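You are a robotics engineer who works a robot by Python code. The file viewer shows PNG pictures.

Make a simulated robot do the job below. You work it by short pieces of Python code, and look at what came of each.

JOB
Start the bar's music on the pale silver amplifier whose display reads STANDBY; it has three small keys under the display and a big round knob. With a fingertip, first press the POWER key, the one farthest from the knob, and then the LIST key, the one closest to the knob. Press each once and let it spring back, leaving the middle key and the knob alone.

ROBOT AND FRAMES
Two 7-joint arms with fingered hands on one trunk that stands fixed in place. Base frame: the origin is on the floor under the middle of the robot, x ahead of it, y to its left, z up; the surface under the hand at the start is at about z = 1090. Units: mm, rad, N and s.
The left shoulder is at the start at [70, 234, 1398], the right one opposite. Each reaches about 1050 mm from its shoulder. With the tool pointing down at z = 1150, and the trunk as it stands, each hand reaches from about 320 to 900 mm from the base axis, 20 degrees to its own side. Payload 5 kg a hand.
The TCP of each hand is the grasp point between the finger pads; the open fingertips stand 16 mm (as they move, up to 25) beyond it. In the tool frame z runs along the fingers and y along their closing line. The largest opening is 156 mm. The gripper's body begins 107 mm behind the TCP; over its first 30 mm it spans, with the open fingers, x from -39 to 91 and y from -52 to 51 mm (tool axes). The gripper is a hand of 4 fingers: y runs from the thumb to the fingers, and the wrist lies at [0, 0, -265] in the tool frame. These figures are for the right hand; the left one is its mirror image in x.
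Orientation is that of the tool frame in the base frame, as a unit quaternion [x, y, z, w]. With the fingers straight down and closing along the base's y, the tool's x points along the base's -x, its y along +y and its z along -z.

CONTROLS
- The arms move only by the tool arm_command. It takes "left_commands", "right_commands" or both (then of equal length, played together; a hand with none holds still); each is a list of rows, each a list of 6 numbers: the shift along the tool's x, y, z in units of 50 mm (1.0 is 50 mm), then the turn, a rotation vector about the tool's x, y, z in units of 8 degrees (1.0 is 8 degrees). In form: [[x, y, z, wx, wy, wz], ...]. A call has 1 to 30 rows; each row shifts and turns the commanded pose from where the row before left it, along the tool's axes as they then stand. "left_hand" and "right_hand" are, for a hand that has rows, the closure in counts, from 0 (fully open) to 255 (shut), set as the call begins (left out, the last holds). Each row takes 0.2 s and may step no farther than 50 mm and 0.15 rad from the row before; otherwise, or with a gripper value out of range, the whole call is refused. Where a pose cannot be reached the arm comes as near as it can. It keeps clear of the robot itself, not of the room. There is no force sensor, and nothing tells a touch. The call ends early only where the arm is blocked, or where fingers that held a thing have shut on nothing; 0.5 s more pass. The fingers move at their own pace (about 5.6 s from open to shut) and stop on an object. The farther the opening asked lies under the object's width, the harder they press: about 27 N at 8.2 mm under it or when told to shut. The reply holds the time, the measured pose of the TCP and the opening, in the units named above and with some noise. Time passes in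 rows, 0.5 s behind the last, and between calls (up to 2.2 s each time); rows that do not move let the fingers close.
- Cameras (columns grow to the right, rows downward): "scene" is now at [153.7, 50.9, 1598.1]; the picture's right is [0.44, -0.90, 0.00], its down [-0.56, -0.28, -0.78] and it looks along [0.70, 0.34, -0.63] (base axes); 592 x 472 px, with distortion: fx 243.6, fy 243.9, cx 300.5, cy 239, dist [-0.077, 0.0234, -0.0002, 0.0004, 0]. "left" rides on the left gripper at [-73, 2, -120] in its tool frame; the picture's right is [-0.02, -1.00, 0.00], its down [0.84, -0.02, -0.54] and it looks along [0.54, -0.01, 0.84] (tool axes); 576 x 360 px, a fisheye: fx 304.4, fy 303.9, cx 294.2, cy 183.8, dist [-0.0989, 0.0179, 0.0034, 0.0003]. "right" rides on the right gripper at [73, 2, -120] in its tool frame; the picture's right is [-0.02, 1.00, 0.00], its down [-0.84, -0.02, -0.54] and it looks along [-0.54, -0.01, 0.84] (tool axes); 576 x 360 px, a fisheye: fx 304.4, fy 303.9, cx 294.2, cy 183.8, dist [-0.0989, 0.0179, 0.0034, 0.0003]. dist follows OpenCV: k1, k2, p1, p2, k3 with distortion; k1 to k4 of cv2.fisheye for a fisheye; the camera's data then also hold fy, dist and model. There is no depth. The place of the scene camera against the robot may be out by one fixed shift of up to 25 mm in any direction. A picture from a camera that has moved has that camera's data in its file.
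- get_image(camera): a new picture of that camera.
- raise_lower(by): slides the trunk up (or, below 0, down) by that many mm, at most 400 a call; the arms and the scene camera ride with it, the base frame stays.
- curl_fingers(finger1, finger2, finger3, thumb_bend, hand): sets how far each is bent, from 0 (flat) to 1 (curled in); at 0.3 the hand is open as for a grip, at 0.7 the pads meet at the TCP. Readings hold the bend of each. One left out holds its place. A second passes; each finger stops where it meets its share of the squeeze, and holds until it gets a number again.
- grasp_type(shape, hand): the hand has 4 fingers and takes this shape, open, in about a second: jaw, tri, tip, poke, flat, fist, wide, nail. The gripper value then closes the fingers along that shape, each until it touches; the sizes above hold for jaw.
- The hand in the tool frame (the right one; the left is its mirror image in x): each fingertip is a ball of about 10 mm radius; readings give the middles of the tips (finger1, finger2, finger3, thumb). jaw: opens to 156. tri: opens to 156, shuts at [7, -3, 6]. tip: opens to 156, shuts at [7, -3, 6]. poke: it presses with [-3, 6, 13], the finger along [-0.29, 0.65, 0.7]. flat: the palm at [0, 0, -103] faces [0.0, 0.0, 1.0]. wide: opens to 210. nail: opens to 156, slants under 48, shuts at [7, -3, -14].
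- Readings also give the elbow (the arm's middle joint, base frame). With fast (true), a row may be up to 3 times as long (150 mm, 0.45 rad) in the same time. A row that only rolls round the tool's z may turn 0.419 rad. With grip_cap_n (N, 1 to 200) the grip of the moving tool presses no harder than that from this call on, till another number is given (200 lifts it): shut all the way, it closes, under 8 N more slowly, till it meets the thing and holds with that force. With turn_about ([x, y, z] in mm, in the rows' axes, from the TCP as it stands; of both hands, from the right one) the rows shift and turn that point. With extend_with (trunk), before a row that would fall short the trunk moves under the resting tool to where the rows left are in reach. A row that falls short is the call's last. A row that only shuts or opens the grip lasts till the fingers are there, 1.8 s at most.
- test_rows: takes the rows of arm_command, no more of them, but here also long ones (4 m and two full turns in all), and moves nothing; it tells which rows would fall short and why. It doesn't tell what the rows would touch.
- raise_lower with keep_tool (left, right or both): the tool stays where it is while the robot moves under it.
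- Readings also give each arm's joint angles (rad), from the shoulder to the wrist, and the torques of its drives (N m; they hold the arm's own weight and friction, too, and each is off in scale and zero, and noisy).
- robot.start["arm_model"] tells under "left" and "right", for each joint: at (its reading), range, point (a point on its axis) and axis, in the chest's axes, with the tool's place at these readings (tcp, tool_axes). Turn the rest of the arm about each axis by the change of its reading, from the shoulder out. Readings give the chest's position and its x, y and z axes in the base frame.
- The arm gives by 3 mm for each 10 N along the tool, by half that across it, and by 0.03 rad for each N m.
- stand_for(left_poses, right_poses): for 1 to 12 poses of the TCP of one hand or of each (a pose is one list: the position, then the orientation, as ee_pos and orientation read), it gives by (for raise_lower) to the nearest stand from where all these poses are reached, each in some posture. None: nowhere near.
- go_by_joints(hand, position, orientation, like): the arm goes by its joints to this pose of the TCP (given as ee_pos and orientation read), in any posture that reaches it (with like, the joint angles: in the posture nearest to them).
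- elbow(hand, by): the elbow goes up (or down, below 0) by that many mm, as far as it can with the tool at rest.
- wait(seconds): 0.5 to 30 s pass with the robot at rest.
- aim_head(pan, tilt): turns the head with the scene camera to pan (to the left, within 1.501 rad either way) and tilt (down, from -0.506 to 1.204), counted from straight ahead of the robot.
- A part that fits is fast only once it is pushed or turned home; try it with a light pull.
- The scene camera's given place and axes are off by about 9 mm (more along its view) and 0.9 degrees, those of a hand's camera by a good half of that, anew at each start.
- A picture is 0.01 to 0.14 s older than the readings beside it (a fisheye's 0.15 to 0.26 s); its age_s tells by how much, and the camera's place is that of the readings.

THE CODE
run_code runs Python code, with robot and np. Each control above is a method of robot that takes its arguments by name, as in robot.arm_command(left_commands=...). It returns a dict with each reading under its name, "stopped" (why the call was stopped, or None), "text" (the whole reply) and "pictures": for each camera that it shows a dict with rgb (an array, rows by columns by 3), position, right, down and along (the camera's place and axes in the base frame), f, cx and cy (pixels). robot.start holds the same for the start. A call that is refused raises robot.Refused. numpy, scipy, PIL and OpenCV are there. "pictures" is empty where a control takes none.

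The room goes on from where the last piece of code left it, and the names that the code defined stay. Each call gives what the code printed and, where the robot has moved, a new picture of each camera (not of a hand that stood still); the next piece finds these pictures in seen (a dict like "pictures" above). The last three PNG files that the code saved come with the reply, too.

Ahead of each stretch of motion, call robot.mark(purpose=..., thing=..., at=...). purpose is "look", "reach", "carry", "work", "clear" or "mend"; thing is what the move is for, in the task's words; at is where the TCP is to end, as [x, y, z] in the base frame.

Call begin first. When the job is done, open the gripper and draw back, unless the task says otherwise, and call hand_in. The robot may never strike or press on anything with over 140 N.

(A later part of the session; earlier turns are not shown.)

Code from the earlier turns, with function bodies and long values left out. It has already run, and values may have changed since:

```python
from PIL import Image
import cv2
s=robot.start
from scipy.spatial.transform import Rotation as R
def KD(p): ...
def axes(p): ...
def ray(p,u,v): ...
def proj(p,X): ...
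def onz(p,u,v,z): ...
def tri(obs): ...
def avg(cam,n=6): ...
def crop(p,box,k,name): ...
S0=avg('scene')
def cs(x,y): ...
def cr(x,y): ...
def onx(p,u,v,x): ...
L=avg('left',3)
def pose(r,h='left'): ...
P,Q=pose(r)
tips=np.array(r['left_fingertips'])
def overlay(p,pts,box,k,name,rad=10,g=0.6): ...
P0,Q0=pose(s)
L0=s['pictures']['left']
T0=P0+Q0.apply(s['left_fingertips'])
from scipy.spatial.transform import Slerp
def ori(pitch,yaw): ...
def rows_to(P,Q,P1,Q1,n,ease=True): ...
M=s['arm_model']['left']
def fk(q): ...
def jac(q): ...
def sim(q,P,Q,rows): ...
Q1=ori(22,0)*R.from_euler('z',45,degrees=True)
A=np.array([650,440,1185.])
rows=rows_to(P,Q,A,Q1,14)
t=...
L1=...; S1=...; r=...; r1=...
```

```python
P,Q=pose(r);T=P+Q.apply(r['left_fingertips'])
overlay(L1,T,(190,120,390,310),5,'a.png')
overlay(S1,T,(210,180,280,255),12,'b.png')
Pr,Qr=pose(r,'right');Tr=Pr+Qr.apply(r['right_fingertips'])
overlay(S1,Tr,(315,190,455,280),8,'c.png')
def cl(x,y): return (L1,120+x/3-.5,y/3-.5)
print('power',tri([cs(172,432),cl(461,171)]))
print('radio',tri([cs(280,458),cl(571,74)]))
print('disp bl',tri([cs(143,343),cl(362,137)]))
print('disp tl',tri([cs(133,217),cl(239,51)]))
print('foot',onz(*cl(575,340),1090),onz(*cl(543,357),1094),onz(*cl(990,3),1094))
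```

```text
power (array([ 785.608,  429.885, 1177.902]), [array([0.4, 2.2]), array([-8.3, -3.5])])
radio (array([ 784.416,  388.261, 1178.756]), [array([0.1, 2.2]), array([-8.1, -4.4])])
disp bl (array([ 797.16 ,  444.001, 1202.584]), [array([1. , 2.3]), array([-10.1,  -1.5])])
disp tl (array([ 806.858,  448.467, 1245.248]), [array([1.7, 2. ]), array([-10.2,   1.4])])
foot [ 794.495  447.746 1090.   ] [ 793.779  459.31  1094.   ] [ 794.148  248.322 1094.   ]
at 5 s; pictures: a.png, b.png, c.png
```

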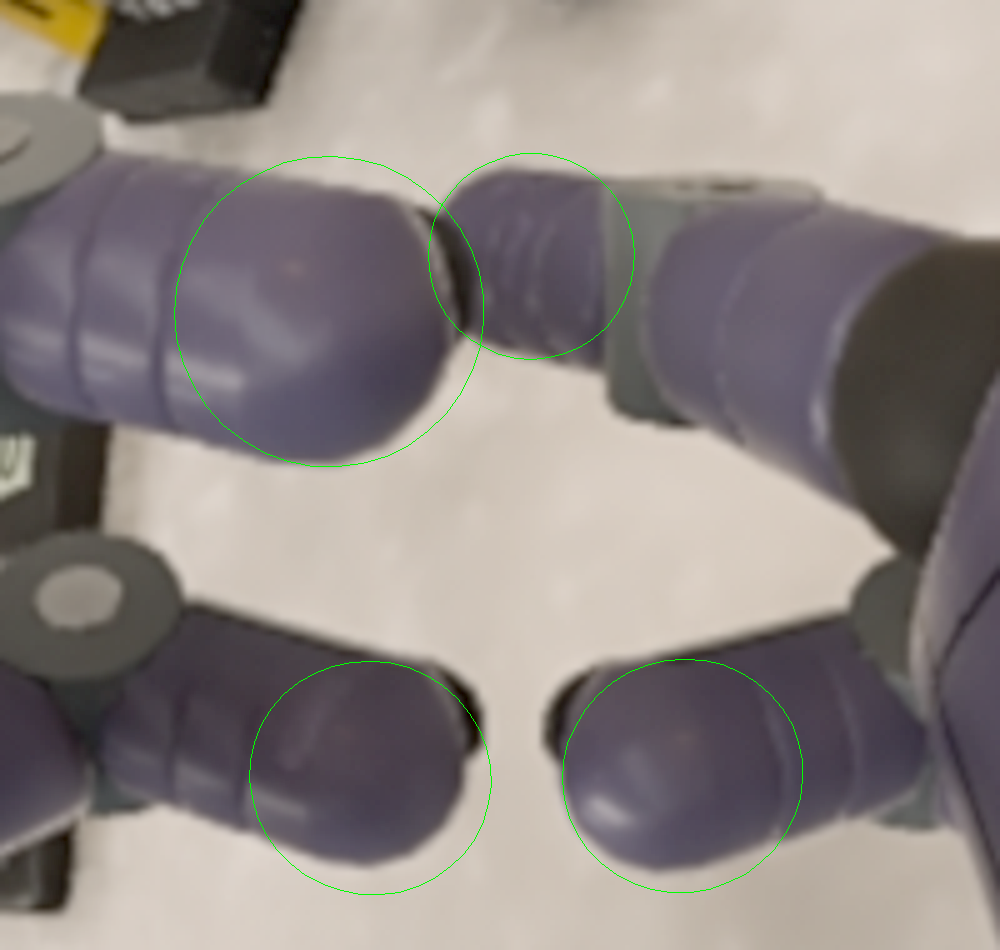

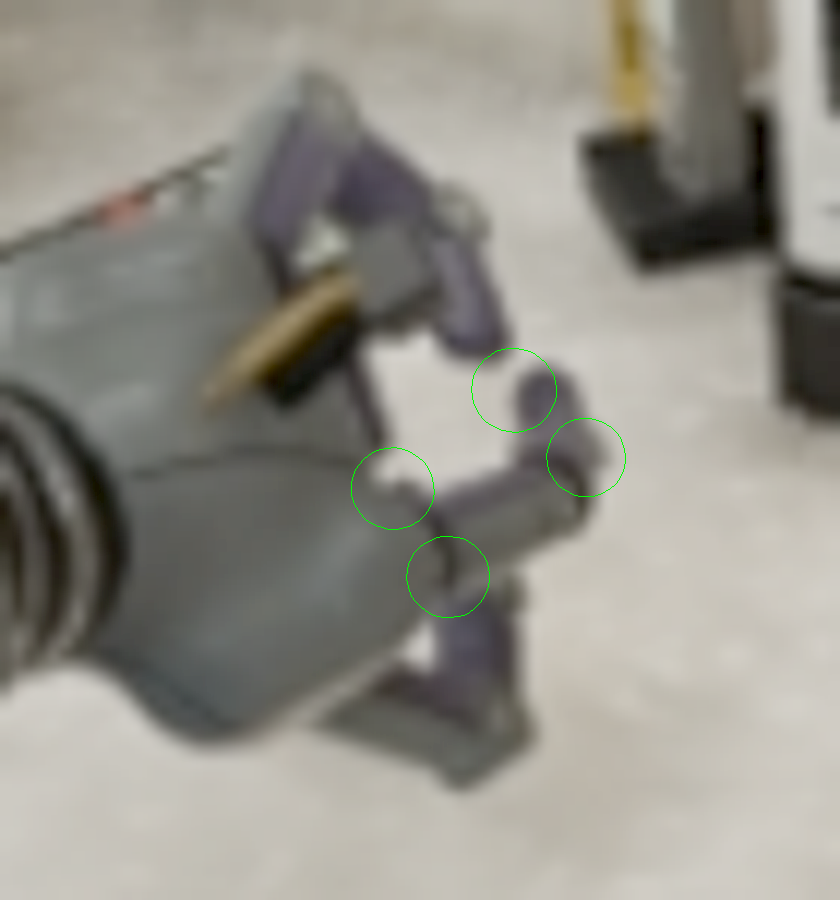

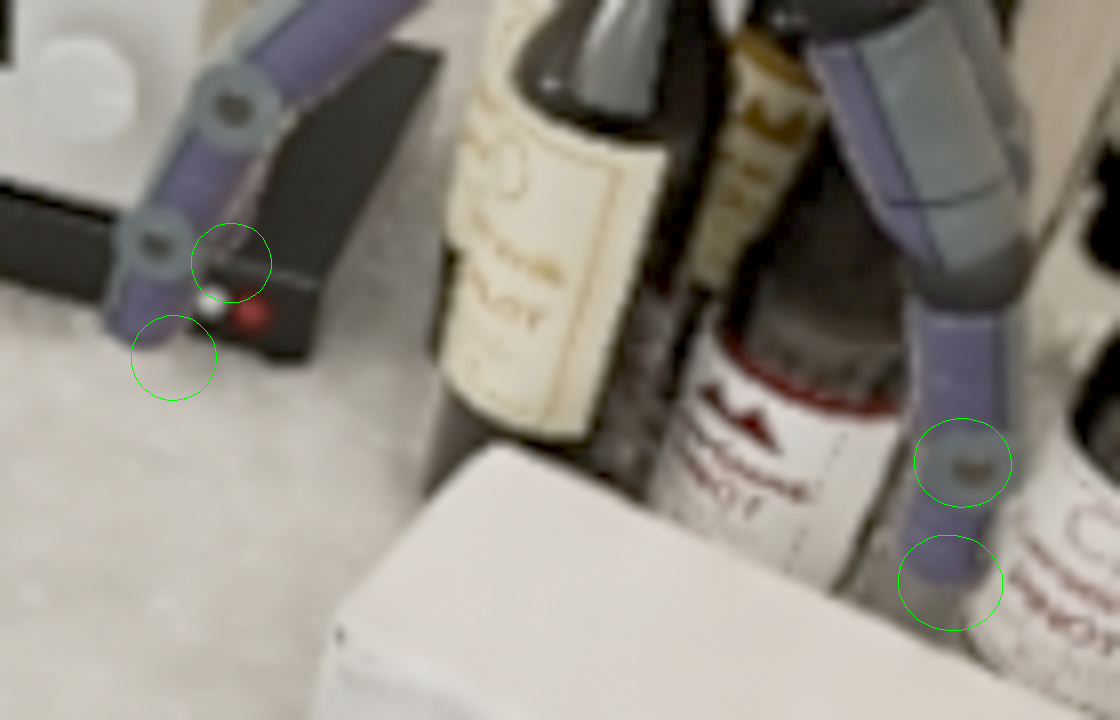

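```python
from scipy.optimize import least_squares
def adj(p,x):
    p=dict(p);p['position']=p['position']+x[:3];Rr=R.from_rotvec(x[3:6])
    for k in ['right','down','along']:p[k]=Rr.apply(p[k])
    return p
cal=[(P0+Q0.apply(tips[3]),(100+618/12,140+608/12)),(T[3],(210+547/12,180+402/12)),(T[0],(210+470/12,180+325/12)),(Tr[0],(315+143/8,190+312/8)),(Tr[3],(315+945/8,190+543/8))]
pairs=[((172,432),(461,171)),((280,458),(571,74)),((143,343),(362,137)),((133,217),(239,51)),((100,585),(543,357))]
def res(x):
    p=adj(S0,x);o=[(proj(p,X)[0]+.5-uv)/.6 for X,uv in cal]
    for a,b in pairs:
        d1=ray(p,*cs(*a)[1:]);d2=ray(*cl(*b));n=np.cross(d1,d2);o.append([n@(p['position']-L1['position'])/np.linalg.norm(n)/2])
    return np.concatenate(o+[x[:3]/12,x[3:]/.012])
f=least_squares(res,np.zeros(6),x_scale=[10]*3+[.01]*3);print(f.x,f.fun);xs=f.x
Sc=adj(S0,xs)
for a,b in pairs: print(tri([(Sc,*cs(*a)[1:]),cl(*b)]))
print('red',tri([(Sc,*cs(814,738)[1:]),cr(325,267)]))
print('tr',tri([(Sc,*cs(755,322)[1:]),cr(572,688)]))
for x in (785,795,805):print(x,onx(*cl(461,171),x),onx(*cl(571,74),x))
```

```text
[  7.671  -6.04  -13.595  -0.004   0.004   0.004] [-0.587 -0.213  0.241  0.095  0.316  0.878  0.647 -0.034 -0.547 -0.147
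  0.431  0.025 -0.129 -0.219  0.234  0.639 -0.503 -1.133 -0.355  0.357
  0.293]
(array([ 797.086,  429.563, 1164.148]), [array([-0. , -0.1]), array([0.4, 0.2])])
(array([ 794.712,  386.058, 1165.851]), [array([-0., -0.]), array([0., 0.])])
(array([ 799.054,  440.33 , 1194.256]), [array([0., 0.]), array([-0.1, -0. ])])
(array([ 798.271,  440.82 , 1240.442]), [array([0., 0.]), array([-0.3,  0. ])])
(array([ 787.613,  457.509, 1098.551]), [array([ 0. , -0.1]), array([0.1, 0.2])])
red (array([ 762.823,  185.603, 1137.811]), [array([-0.4, -0.5]), array([-1.1, -0.7])])
tr (array([ 772.231,  220.295, 1264.992]), [array([ 0., -0.]), array([ 0. , -0.1])])
785 [ 785.     427.619 1170.385] [ 785.     386.178 1170.527]
795 [ 795.     429.335 1165.592] [ 795.     386.062 1165.74 ]
805 [ 805.     431.052 1160.8  ] [ 805.     385.947 1160.953]
at 5 s; pictures: none, as the robot has not moved
```

```python
def go(pts,ns):
    global r
    P,Q=pose(r);rows=[]
    for X,n in zip(pts,ns):
        X=np.array(X,float);rows+=rows_to(P,Q,X,Q,n);P=X
    r=robot.arm_command(left_commands=rows)
    for k in ['stopped','clock','left_ee_pos','left_orientation','left_fingertips','left_bend','left_joint angles','left_joint torques']:print(k,r[k])
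B=[735,429.5,1168]
robot.mark(purpose='reach',thing='POWER key',at=B)
go([B],[6])
L2=avg('left',5);S2=avg('scene',4);r2=r
crop(L1,(190,0,370,130),6,'a.png')
crop(L2,(140,0,440,190),4,'b.png')
```

```text
stopped None
clock 7.0
left_ee_pos [735.1, 428.7, 1170.1]
left_orientation [0.318, 0.767, 0.213, 0.515]
left_fingertips [[-22.1, 13.7, -38.8], [22.7, 12.8, -40.2], [22.2, -13.0, -39.8], [0.3, 0.1, 6.7]]
left_bend [0.8, 0.81, 0.81, 0.3]
left_joint angles [0.906, 1.543, -1.066, 1.911, -2.573, 0.429, -1.326]
left_joint torques [16.31, 11.42, 15.39, 2.34, 0.03, -0.74, 0.03]
at 7 s; pictures: scene, left, a.png, b.png
```

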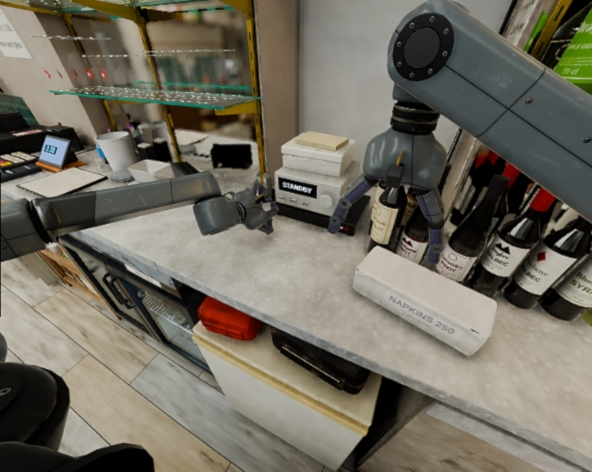

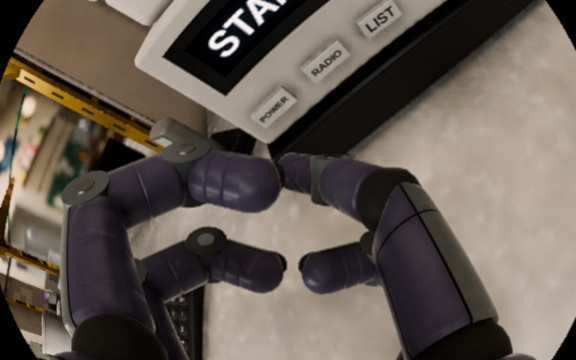

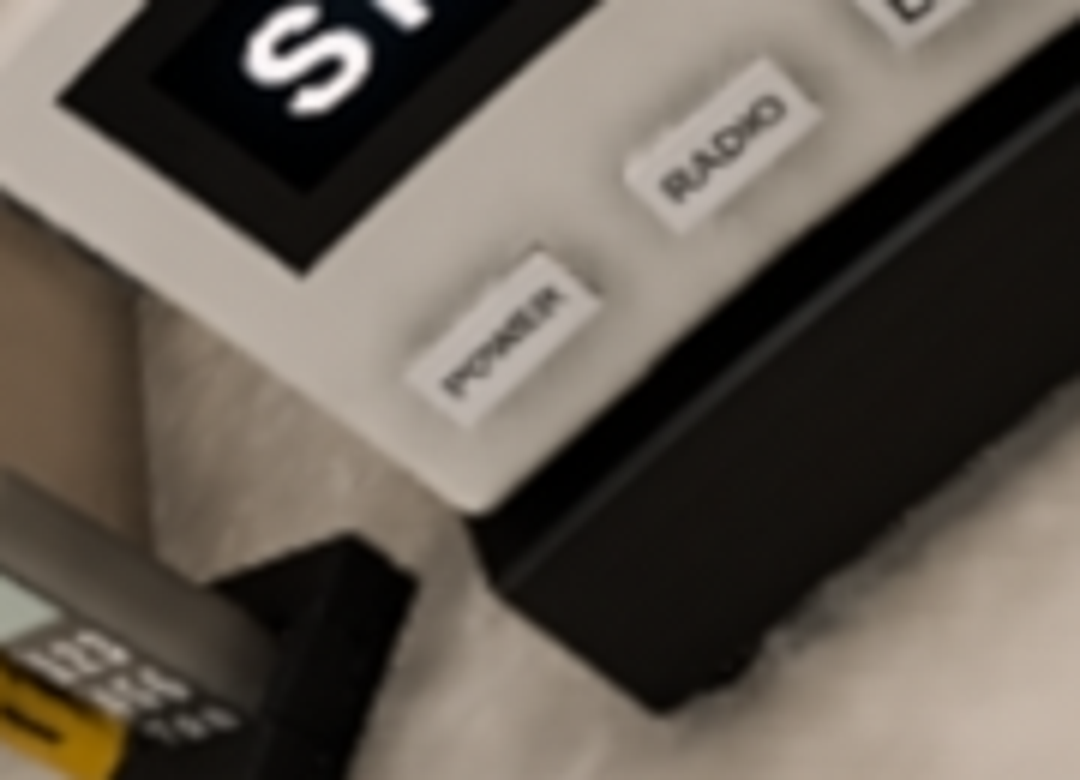

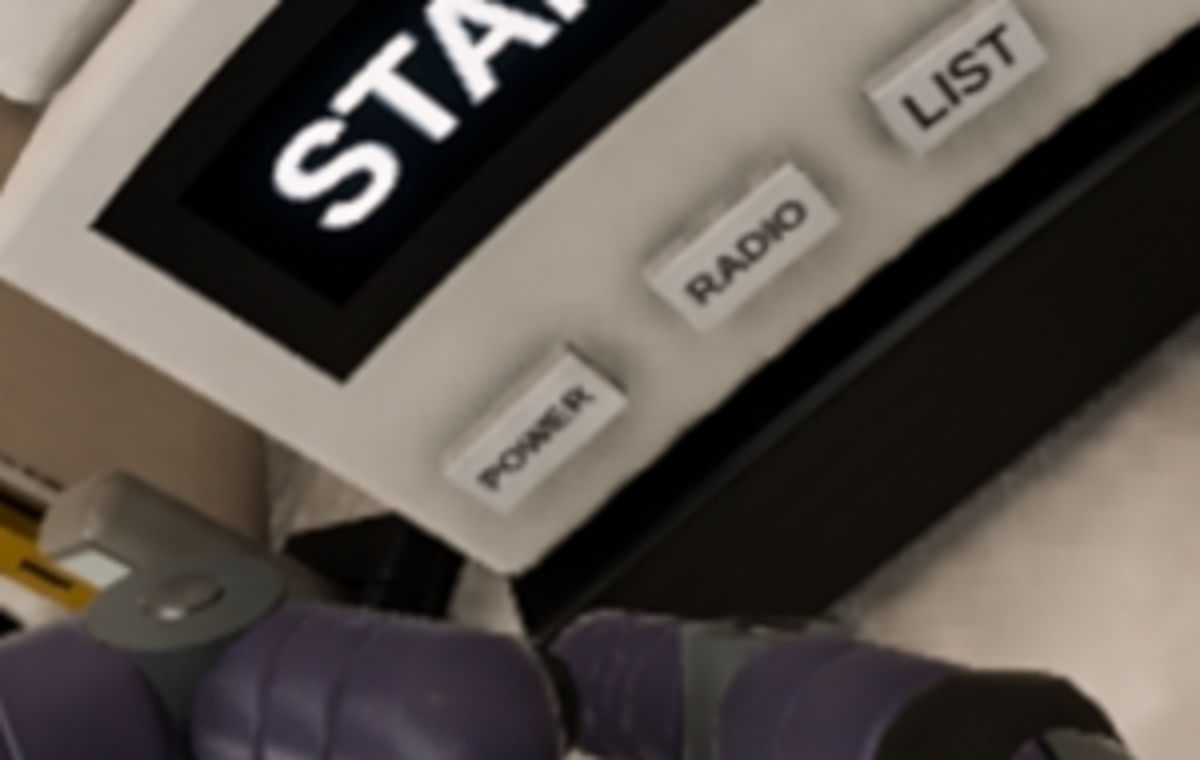

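```python
def c1(x,y): return (L1,190+x/6-.5,y/6-.5)
def c2(x,y): return (L2,140+x/4-.5,y/4-.5)
for n,a,b in [('power',(505,343),(536,439)),('radio',(724,149),(748,253)),('p br',(603,299),(627,400)),('p bl',(468,429),(503,516)),('r bl',(680,236),(703,333)),('r br',(822,114),(839,215)),('l bl',(903,50),(920,158)),('L',(908,25),(927,130)),('d bl',(302,277),(342,384)),('d tl',(56,101),(90,227)),('S',(308,115),(338,231))]:
    print(n,tri([c1(*a),c2(*b)]))
def rect(p,x,y0,y1,z0,z1,k=5):
    ys=np.arange(y0,y1,-1/k);zs=np.arange(z0,z1,-1/k);Y,Z=np.meshgrid(ys,zs)
    uv=proj(p,np.c_[np.full(Y.size,x),Y.ravel(),Z.ravel()]).astype(np.float32).reshape(*Y.shape,2)
    return cv2.remap(p['rgb'],uv[...,0],uv[...,1],cv2.INTER_CUBIC)
for nm,(y0,y1,z0,z1) in dict(power=(445,412,1175,1155),radio=(402,370,1175,1155),disp=(446,400,1235,1188)).items():
    sc=[]
    xsr=np.arange(785,812,.5)
    for x in xsr:
        a=rect(L1,x,y0+3,y1-3,z0,z1).mean(2).astype(np.float32);b=rect(L2,x,y0,y1,z0,z1).mean(2).astype(np.float32)
        m=cv2.matchTemplate(a,b,cv2.TM_CCOEFF_NORMED);sc.append((m.max(),m.argmax()/5-3))
    i=np.argmax([q[0] for q in sc]);print(nm,xsr[i],sc[i])
Image.fromarray(np.vstack([rect(L1,796,470,310,1200,1130,6),rect(L2,796,470,310,1200,1130,6)])).save('a.png')
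for Lx,rx in ((L1,r1),(L2,r2)):
    P,Q=pose(rx);print(Q.inv().apply(Lx['position']-P),Lx['position'],Lx['along'])
```

```text
power (array([ 795.542,  429.271, 1164.884]), [array([-0., -0.]), array([ 0., -0.])])
radio (array([ 795.703,  385.664, 1164.951]), [array([ 0.3, -0.1]), array([-0.5,  0.2])])
p br (array([ 792.544,  414.436, 1160.913]), [array([-0.1,  0. ]), array([ 0.1, -0. ])])
p bl (array([ 794.35 ,  442.689, 1159.088]), [array([-0., -0.]), array([ 0., -0.])])
r bl (array([ 798.075,  399.802, 1157.419]), [array([ 0.3, -0.1]), array([-0.4,  0.1])])
r br (array([ 798.353,  371.094, 1157.895]), [array([ 0.3, -0.2]), array([-0.5,  0.3])])
l bl (array([ 791.917,  355.823, 1161.241]), [array([ 0.3, -0.3]), array([-0.5,  0.4])])
L (array([ 793.835,  352.113, 1163.096]), [array([ 0.5, -0.5]), array([-0.7,  0.7])])
d bl (array([ 798.045,  440.626, 1194.494]), [array([-0.1, -0. ]), array([0.2, 0. ])])
d tl (array([ 795.417,  440.058, 1241.488]), [array([-0.3, -0.3]), array([0.5, 0.4])])
S (array([ 797.187,  421.627, 1212.189]), [array([-0.3, -0.1]), array([0.4, 0.1])])
power 794.5 (np.float32(0.94216466), np.float64(-0.20000000000000018))
radio 795.0 (np.float32(0.9573894), np.float64(-0.6000000000000001))
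disp 792.0 (np.float32(0.88559675), np.float64(-1.0))
[ -74.462    2.211 -120.152] [ 558.8  388.8 1278.8] [ 0.628  0.377 -0.681]
[ -73.113    1.852 -120.199] [ 643.9  378.4 1264.7] [ 0.628  0.374 -0.682]
at 7 s; pictures: a.png
```

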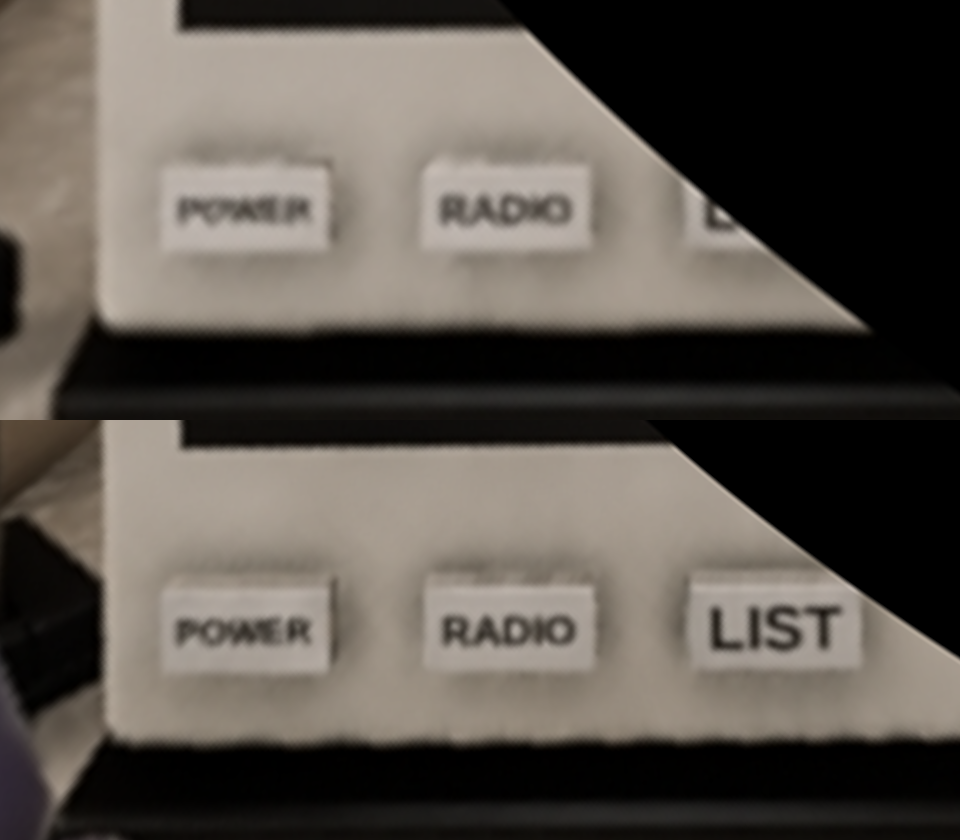

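```python
B=[768,429,1167.7]
robot.mark(purpose='reach',thing='POWER key',at=B)
go([B],[4])
L3=avg('left',5);S3=avg('scene',4);r3=r
P,Q=pose(r);print(Q.inv().apply(L3['position']-P),L3['position'],L3['along'])
def depth(La,Lb,regs):
  for nm,(y0,y1,z0,z1) in regs.items():
    sc=[];xsr=np.arange(785,812,.5)
    for x in xsr:
        a=rect(La,x,y0+3,y1-3,z0,z1).mean(2).astype(np.float32);b=rect(Lb,x,y0,y1,z0,z1).mean(2).astype(np.float32)
        m=cv2.matchTemplate(a,b,cv2.TM_CCOEFF_NORMED);sc.append((float(m.max()),m.argmax()/5-3))
    i=np.argmax([q[0] for q in sc]);print(nm,xsr[i],np.round(sc[i],2))
regs=dict(radio=(399,372,1171,1159),disp=(446,400,1235,1188))
depth(L1,L3,regs);regs['list']=(354,330,1171,1159);depth(L2,L3,regs)
overlay(L3,[P+Q.apply(r['left_fingertips'][3])],(150,20,450,220),4,'a.png',g=.8)
crop(S3,(230,160,340,245),9,'b.png')
```

```text
stopped None
clock 8.2
left_ee_pos [768.4, 430.1, 1166.4]
left_orientation [0.318, 0.767, 0.213, 0.515]
left_fingertips [[-22.1, 13.7, -38.8], [22.7, 12.8, -40.2], [22.2, -13.0, -39.8], [0.3, 0.1, 6.7]]
left_bend [0.8, 0.81, 0.81, 0.3]
left_joint angles [0.922, 1.449, -1.058, 1.803, -2.513, 0.428, -1.431]
left_joint torques [17.77, 11.32, 15.93, 2.95, 0.17, -0.91, -0.02]
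[ -73.51     1.401 -120.291] [ 677.1  379.2 1261. ] [ 0.628  0.376 -0.682]
radio 791.0 [0.89 0.  ]
disp 789.5 [ 0.89 -1.  ]
radio 786.5 [0.93 0.8 ]
disp 785.0 [0.96 0.  ]
list 786.5 [0.97 1.4 ]
at 8 s; pictures: scene, left, a.png, b.png
```

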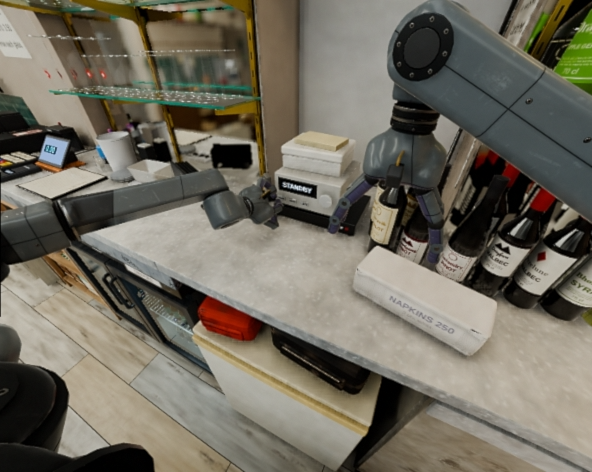

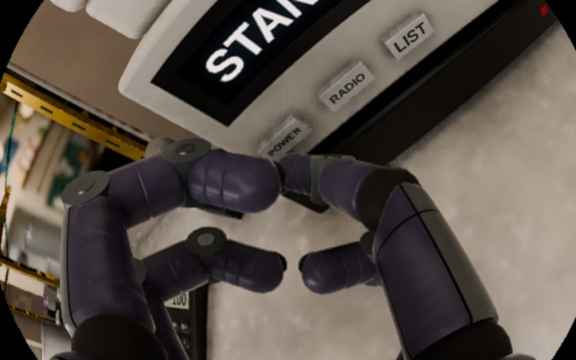

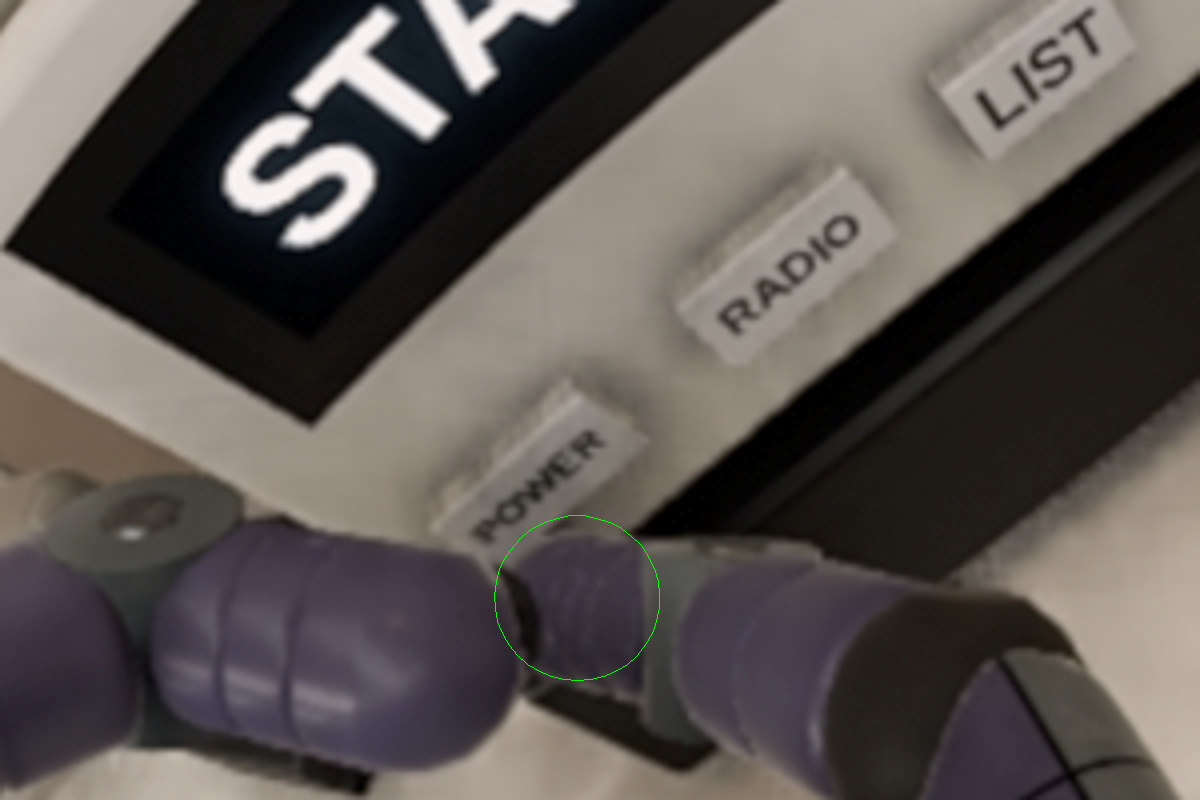

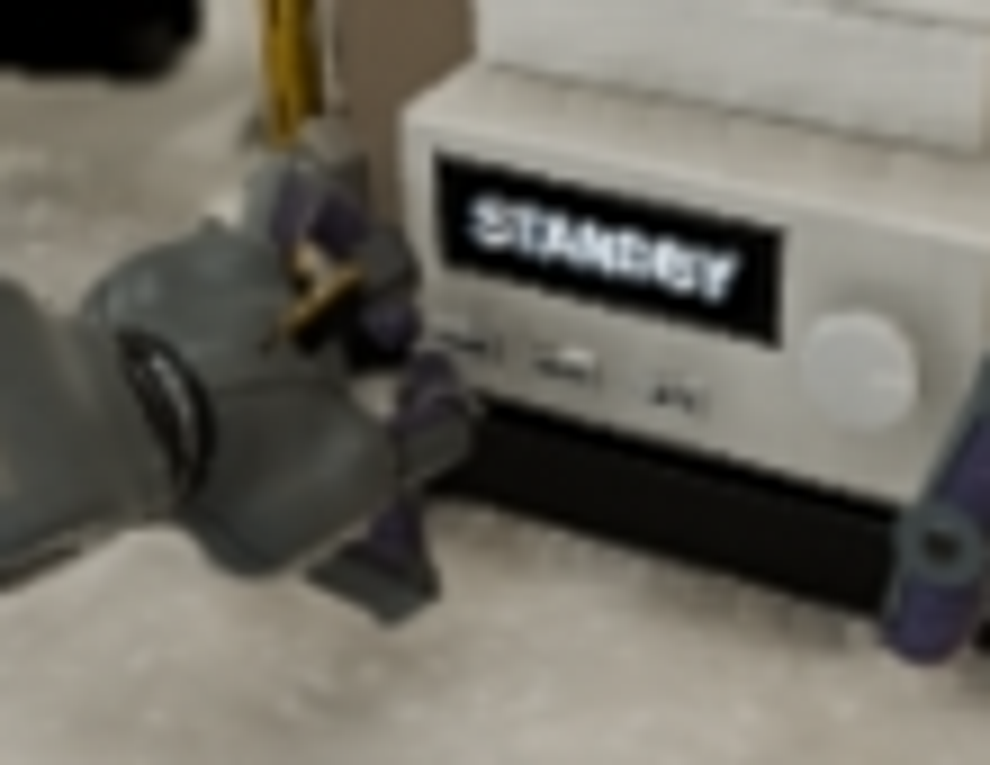

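```python
x0=793;k=6
ims=[rect(Lx,x0,470,310,1250,1140,k) for Lx in (L1,L2,L3)]
Image.fromarray(np.vstack([i[250:] for i in ims])).save('a.png')
g=[i.mean(2).astype(np.float32) for i in ims]
feat=dict(power=(424,1166.5,7,3.5),radio=(385,1166.5,13,5),list=(341,1167,13,5.5),dbl=(440,1197,6,6),dtl=(440,1242,6,6),S=(421.5,1219,8,11))
obs={}
for n,(y,z,hy,hz) in feat.items():
    u=int((470-y)*k);v=int((1250-z)*k);a=int(hy*k);b=int(hz*k);t=g[1][v-b:v+b+1,u-a:u+a+1];obs[n]=[]
    for i,Lx in enumerate((L1,L2,L3)):
        if n=='list' and i==0: continue
        w=min(18,v-b);m=cv2.matchTemplate(g[i][v-b-w:v+b+w+1,u-a-w:u+a+w+1],t,cv2.TM_CCOEFF_NORMED);dv,du=np.unravel_index(m.argmax(),m.shape)
        X=[x0,470-(u+du-w)/k,1250-(v+dv-w)/k];print(n,i,np.round(X,2),round(float(m.max()),2));obs[n].append((i,proj(Lx,X)[0]))
Ls=[L1,L2,L3];names=list(obs)
def res(x):
    o=[]
    cams=[adj(Ls[i],x[6*i:6*i+6]) for i in range(3)]
    for j,n in enumerate(names):
        for i,uv in obs[n]:o.append((proj(cams[i],x[18+3*j:21+3*j])[0]-uv)/.25)
    for i in range(3):o+= [x[6*i:6*i+3]/.7,x[6*i+3:6*i+6]/.003]
    return np.concatenate(o)
f=least_squares(res,np.r_[np.zeros(18),np.ravel([[x0,feat[n][0],feat[n][1]] for n in names])],x_scale='jac')
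print(f.x[:18].reshape(3,6));print(names,f.x[18:].reshape(-1,3),f.cost);print(np.sqrt(np.diag(np.linalg.inv(f.jac.T@f.jac)))[18:].reshape(-1,3))
```

```text
power 0 [ 793.    424.33 1166.33] 0.97
power 1 [ 793.   424.  1166.5] 1.0
power 2 [ 793.    424.83 1165.17] 0.93
radio 0 [ 793.    385.67 1166.17] 0.97
radio 1 [ 793.   385.  1166.5] 1.0
radio 2 [ 793.    385.83 1165.33] 0.95
list 1 [ 793.  341. 1167.] 1.0
list 2 [ 793.    342.   1165.83] 0.98
dbl 0 [ 793.    440.83 1196.33] 1.0
dbl 1 [ 793.  440. 1197.] 1.0
dbl 2 [ 793.    440.33 1196.33] 1.0
dtl 0 [ 793.    440.67 1241.33] 1.0
dtl 1 [ 793.  440. 1242.] 1.0
dtl 2 [ 793.    440.33 1240.83] 1.0
S 0 [ 793.    422.17 1218.33] 0.99
S 1 [ 793.   421.5 1219. ] 1.0
S 2 [ 793.  422. 1218.] 0.99
[[-0.111 -0.089  0.054 -0.    -0.    -0.   ]
 [ 0.355  0.335 -0.556  0.001  0.001  0.   ]
 [-0.245 -0.246  0.502 -0.001 -0.001 -0.   ]]
['power', 'radio', 'list', 'dbl', 'dtl', 'S'] [[ 790.993  423.803 1167.283]
 [ 791.891  385.452 1166.698]
 [ 792.512  341.738 1166.723]
 [ 794.943  441.145 1195.653]
 [ 794.121  440.762 1241.183]
 [ 794.005  422.152 1218.112]] 1.594692287739915
[[1.812 0.715 1.24 ]
 [1.927 0.532 1.321]
 [2.804 0.95  2.007]
 [1.874 0.868 0.966]
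 [1.942 0.887 0.592]
 [2.09  0.754 0.816]]
at 8 s; pictures: a.png
```

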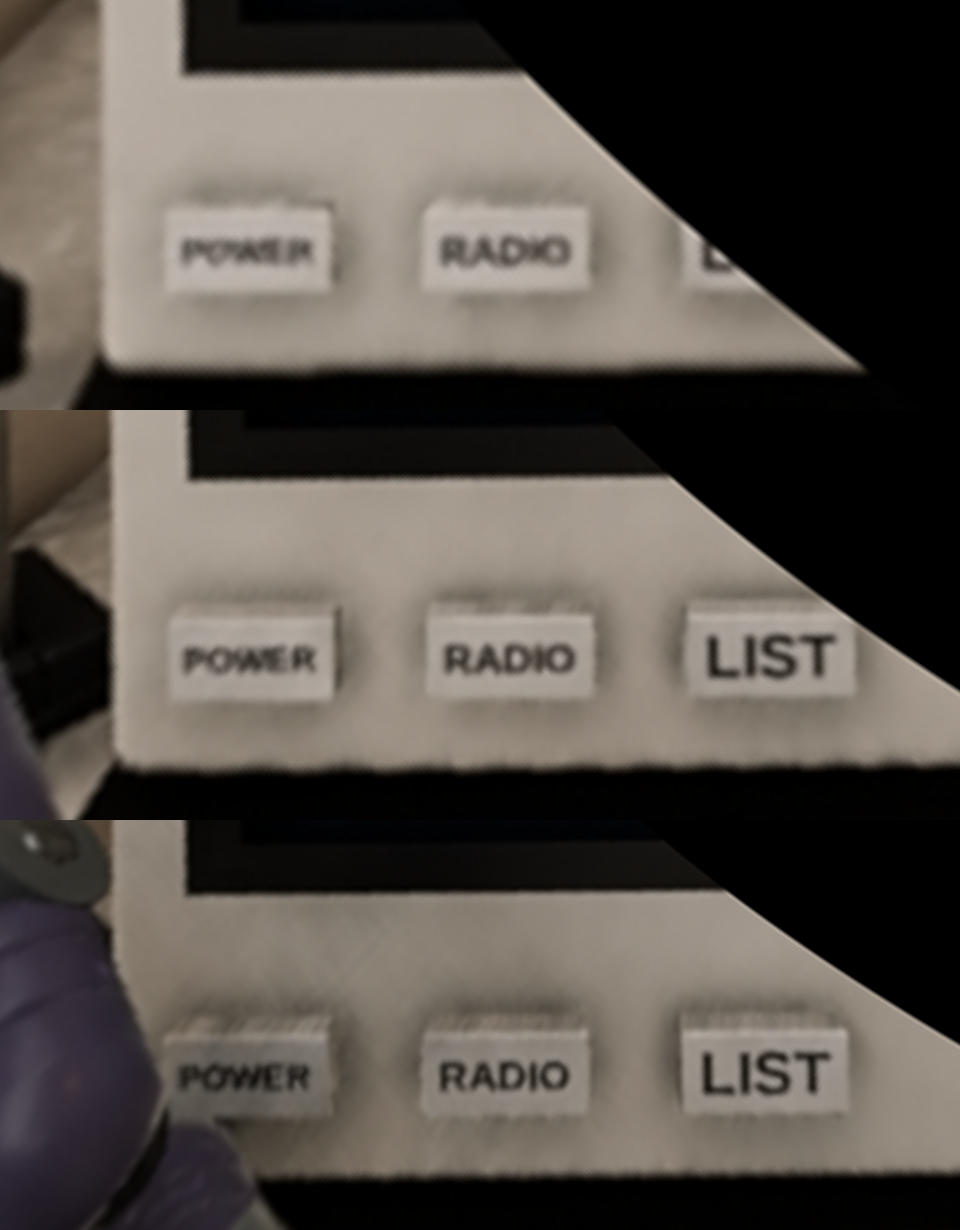

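```python
B=[779.8,428.6,1168.8]
robot.mark(purpose='work',thing='POWER key',at=B)
go([[772.5,428.6,1168.8],B],[1,3])
L4=avg('left',3);S4=avg('scene',3);r4=r
crop(L4,(150,20,450,220),4,'a.png')
crop(S4,(230,160,340,245),9,'b.png')
```

```text
stopped None
clock 9.4
left_ee_pos [777.3, 428.7, 1169.4]
left_orientation [0.318, 0.767, 0.214, 0.515]
left_fingertips [[-22.1, 13.7, -38.8], [22.7, 12.8, -40.2], [22.2, -13.0, -39.8], [-0.1, -1.4, 5.6]]
left_bend [0.8, 0.81, 0.81, 0.3]
left_joint angles [0.934, 1.419, -1.058, 1.768, -2.482, 0.433, -1.475]
left_joint torques [19.96, 11.03, 17.64, 1.58, -0.2, -1.02, 0.08]
at 9 s; pictures: scene, left, a.png, b.png
```

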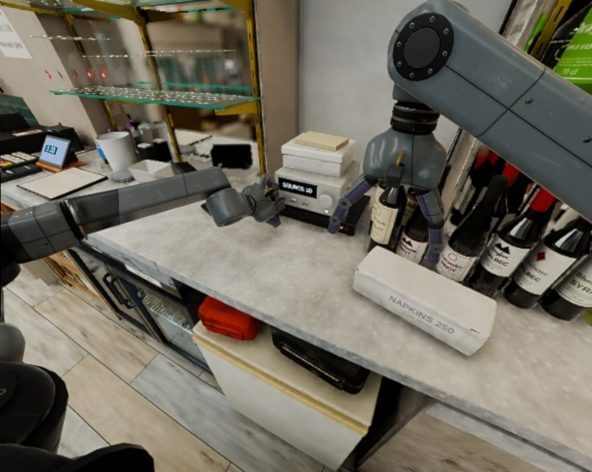

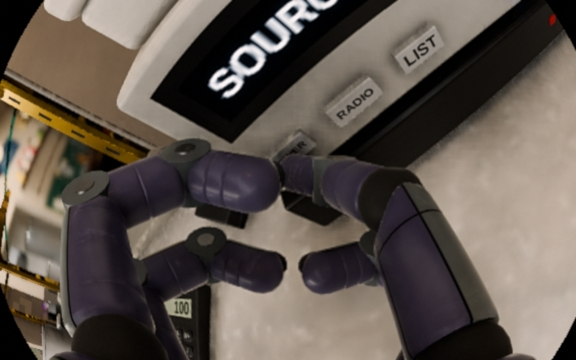

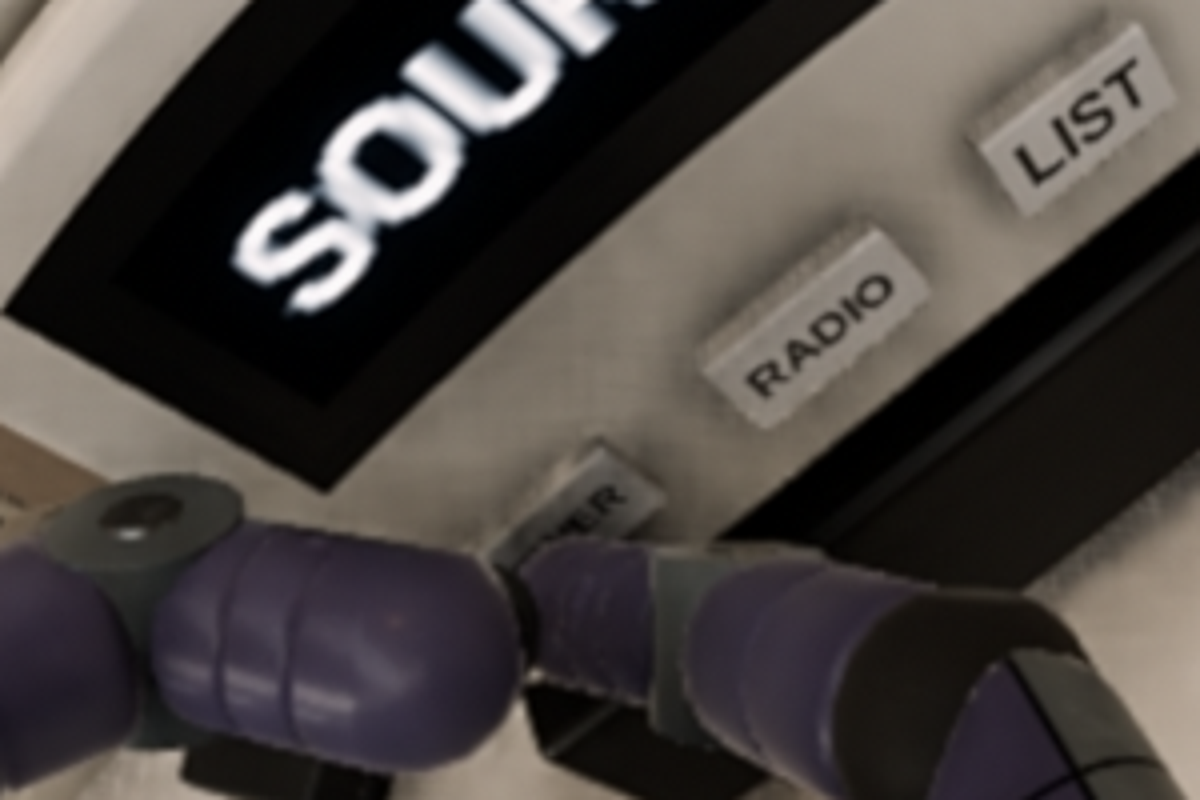

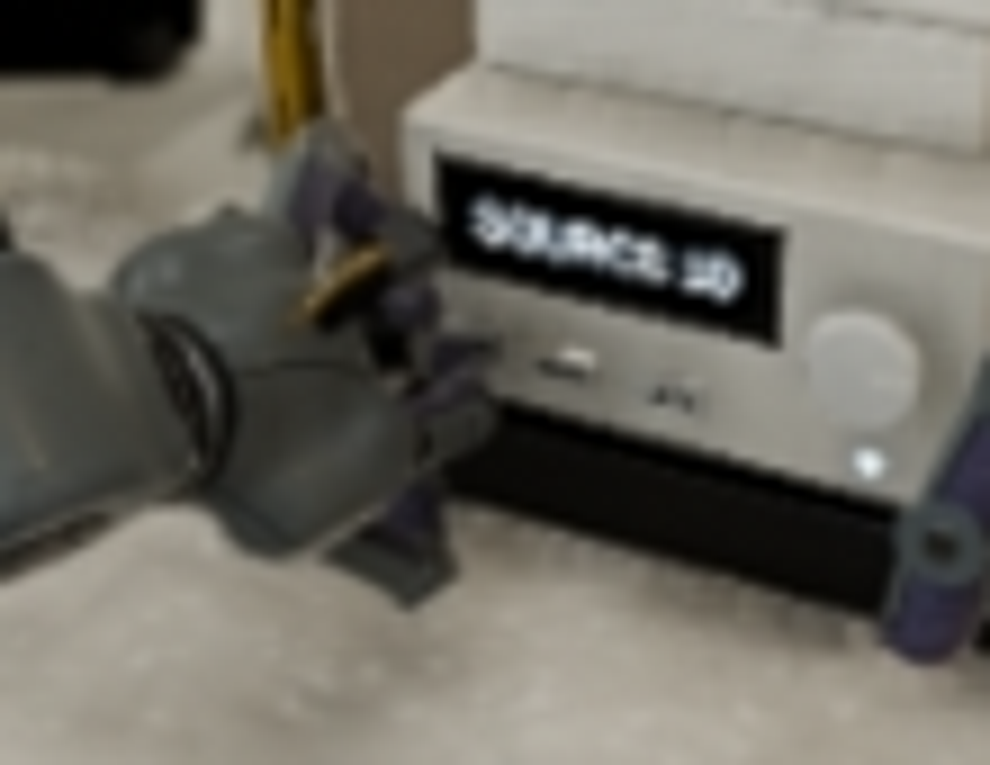

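```python
robot.mark(purpose='reach',thing='LIST key',at=[765,341.8,1169])
go([[755,428.7,1169.6],[762.7,341.8,1169.6]],[3,6])
L5=avg('left',3);S5=avg('scene',3);r5=r
P,Q=pose(r)
overlay(L5,[P+Q.apply(r['left_fingertips'][3])],(150,20,450,220),4,'a.png',g=.8)
crop(S5,(230,160,340,245),9,'b.png')
Image.fromarray(rect(L5,792,400,290,1200,1140,8)).save('c.png')
```

```text
stopped None
clock 11.6
left_ee_pos [766.0, 340.8, 1170.2]
left_orientation [0.317, 0.767, 0.214, 0.515]
left_fingertips [[-22.1, 13.7, -38.8], [22.7, 12.8, -40.2], [22.2, -13.0, -39.8], [-1.3, -0.3, 6.1]]
left_bend [0.8, 0.81, 0.81, 0.3]
left_joint angles [0.949, 1.339, -1.056, 1.932, -2.691, 0.646, -1.271]
left_joint torques [18.58, 9.0, 15.98, 3.21, -0.11, -0.72, -0.02]
at 12 s; pictures: scene, left, a.png, b.png, c.png
```

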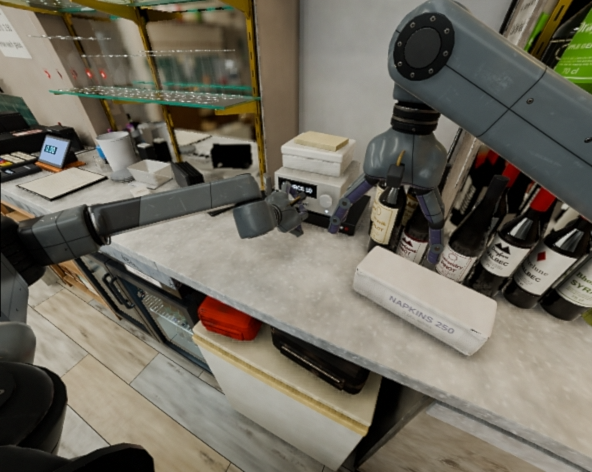

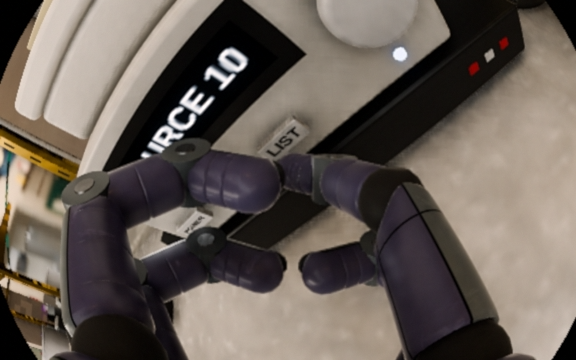

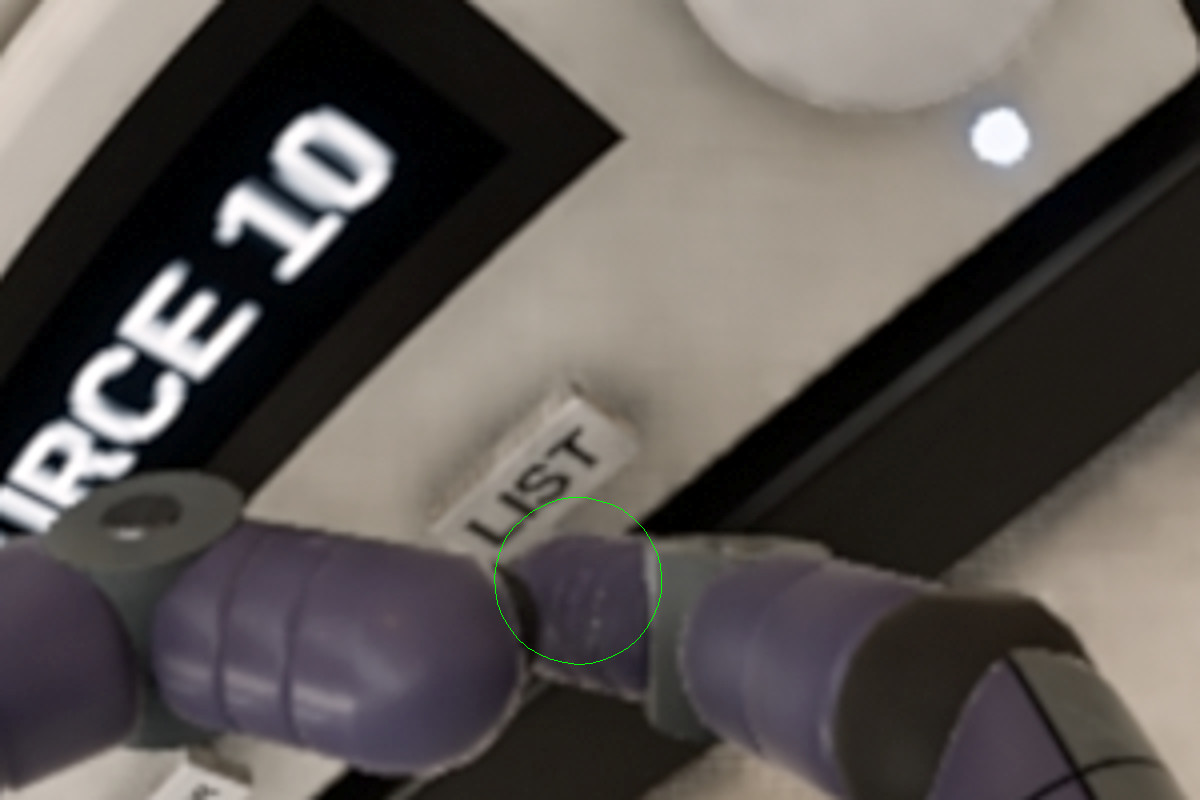

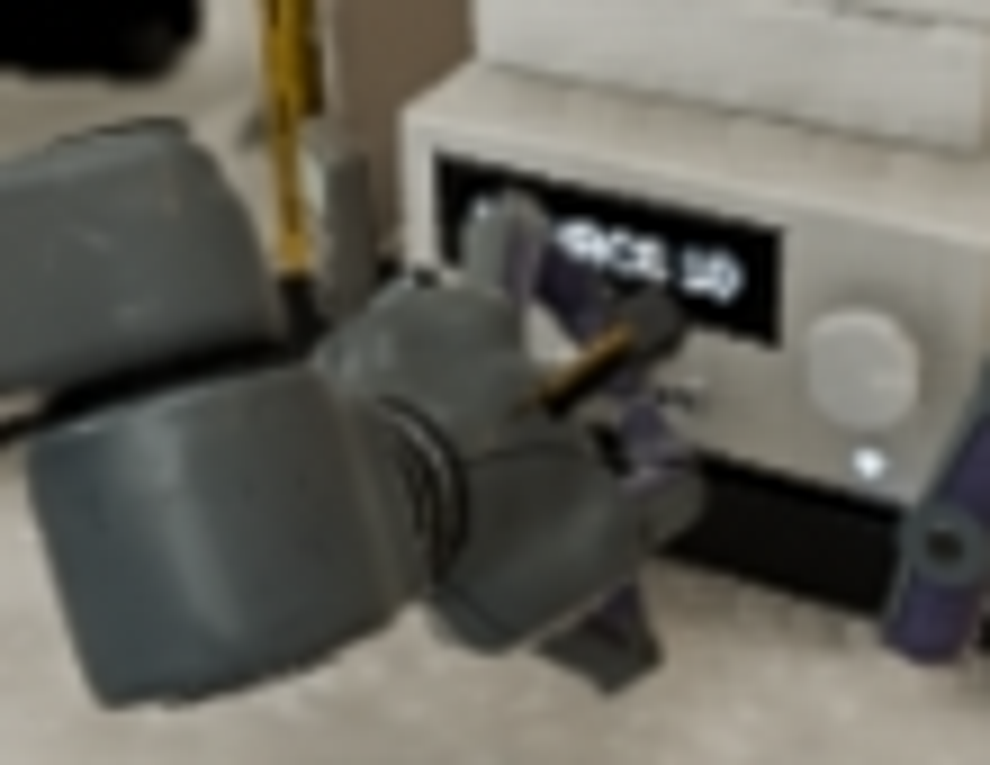

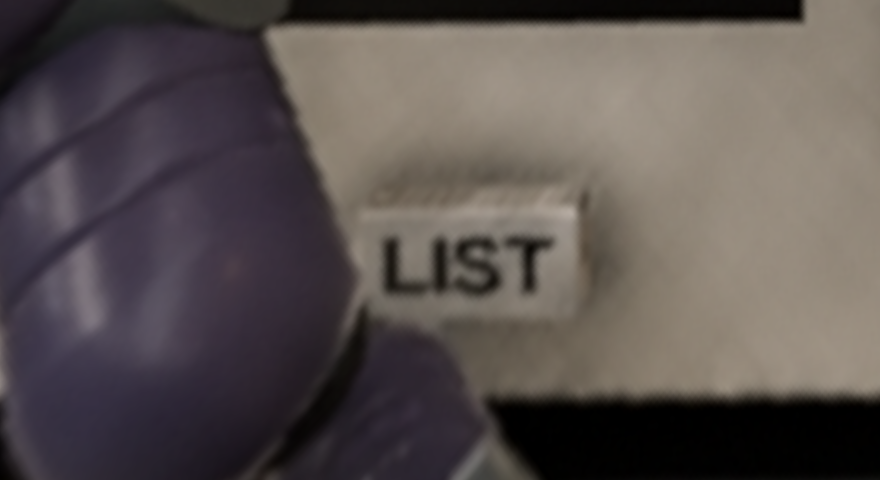

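```python
B=[780.2,341.8,1169.3]
robot.mark(purpose='work',thing='LIST key',at=B)
go([B],[4])
L6=avg('left',3);S6=avg('scene',3);r6=r
crop(L6,(110,10,450,220),3,'a.png')
```

```text
stopped None
clock 12.8
left_ee_pos [776.4, 341.4, 1169.6]
left_orientation [0.317, 0.767, 0.213, 0.516]
left_fingertips [[-22.1, 13.7, -38.8], [22.7, 12.8, -40.2], [22.2, -13.0, -39.8], [0.3, 0.2, 6.3]]
left_bend [0.8, 0.81, 0.81, 0.31]
left_joint angles [0.956, 1.309, -1.058, 1.888, -2.672, 0.635, -1.304]
left_joint torques [22.04, 8.32, 17.18, 1.53, -0.8, -0.79, -0.06]
at 13 s; pictures: scene, left, a.png
```

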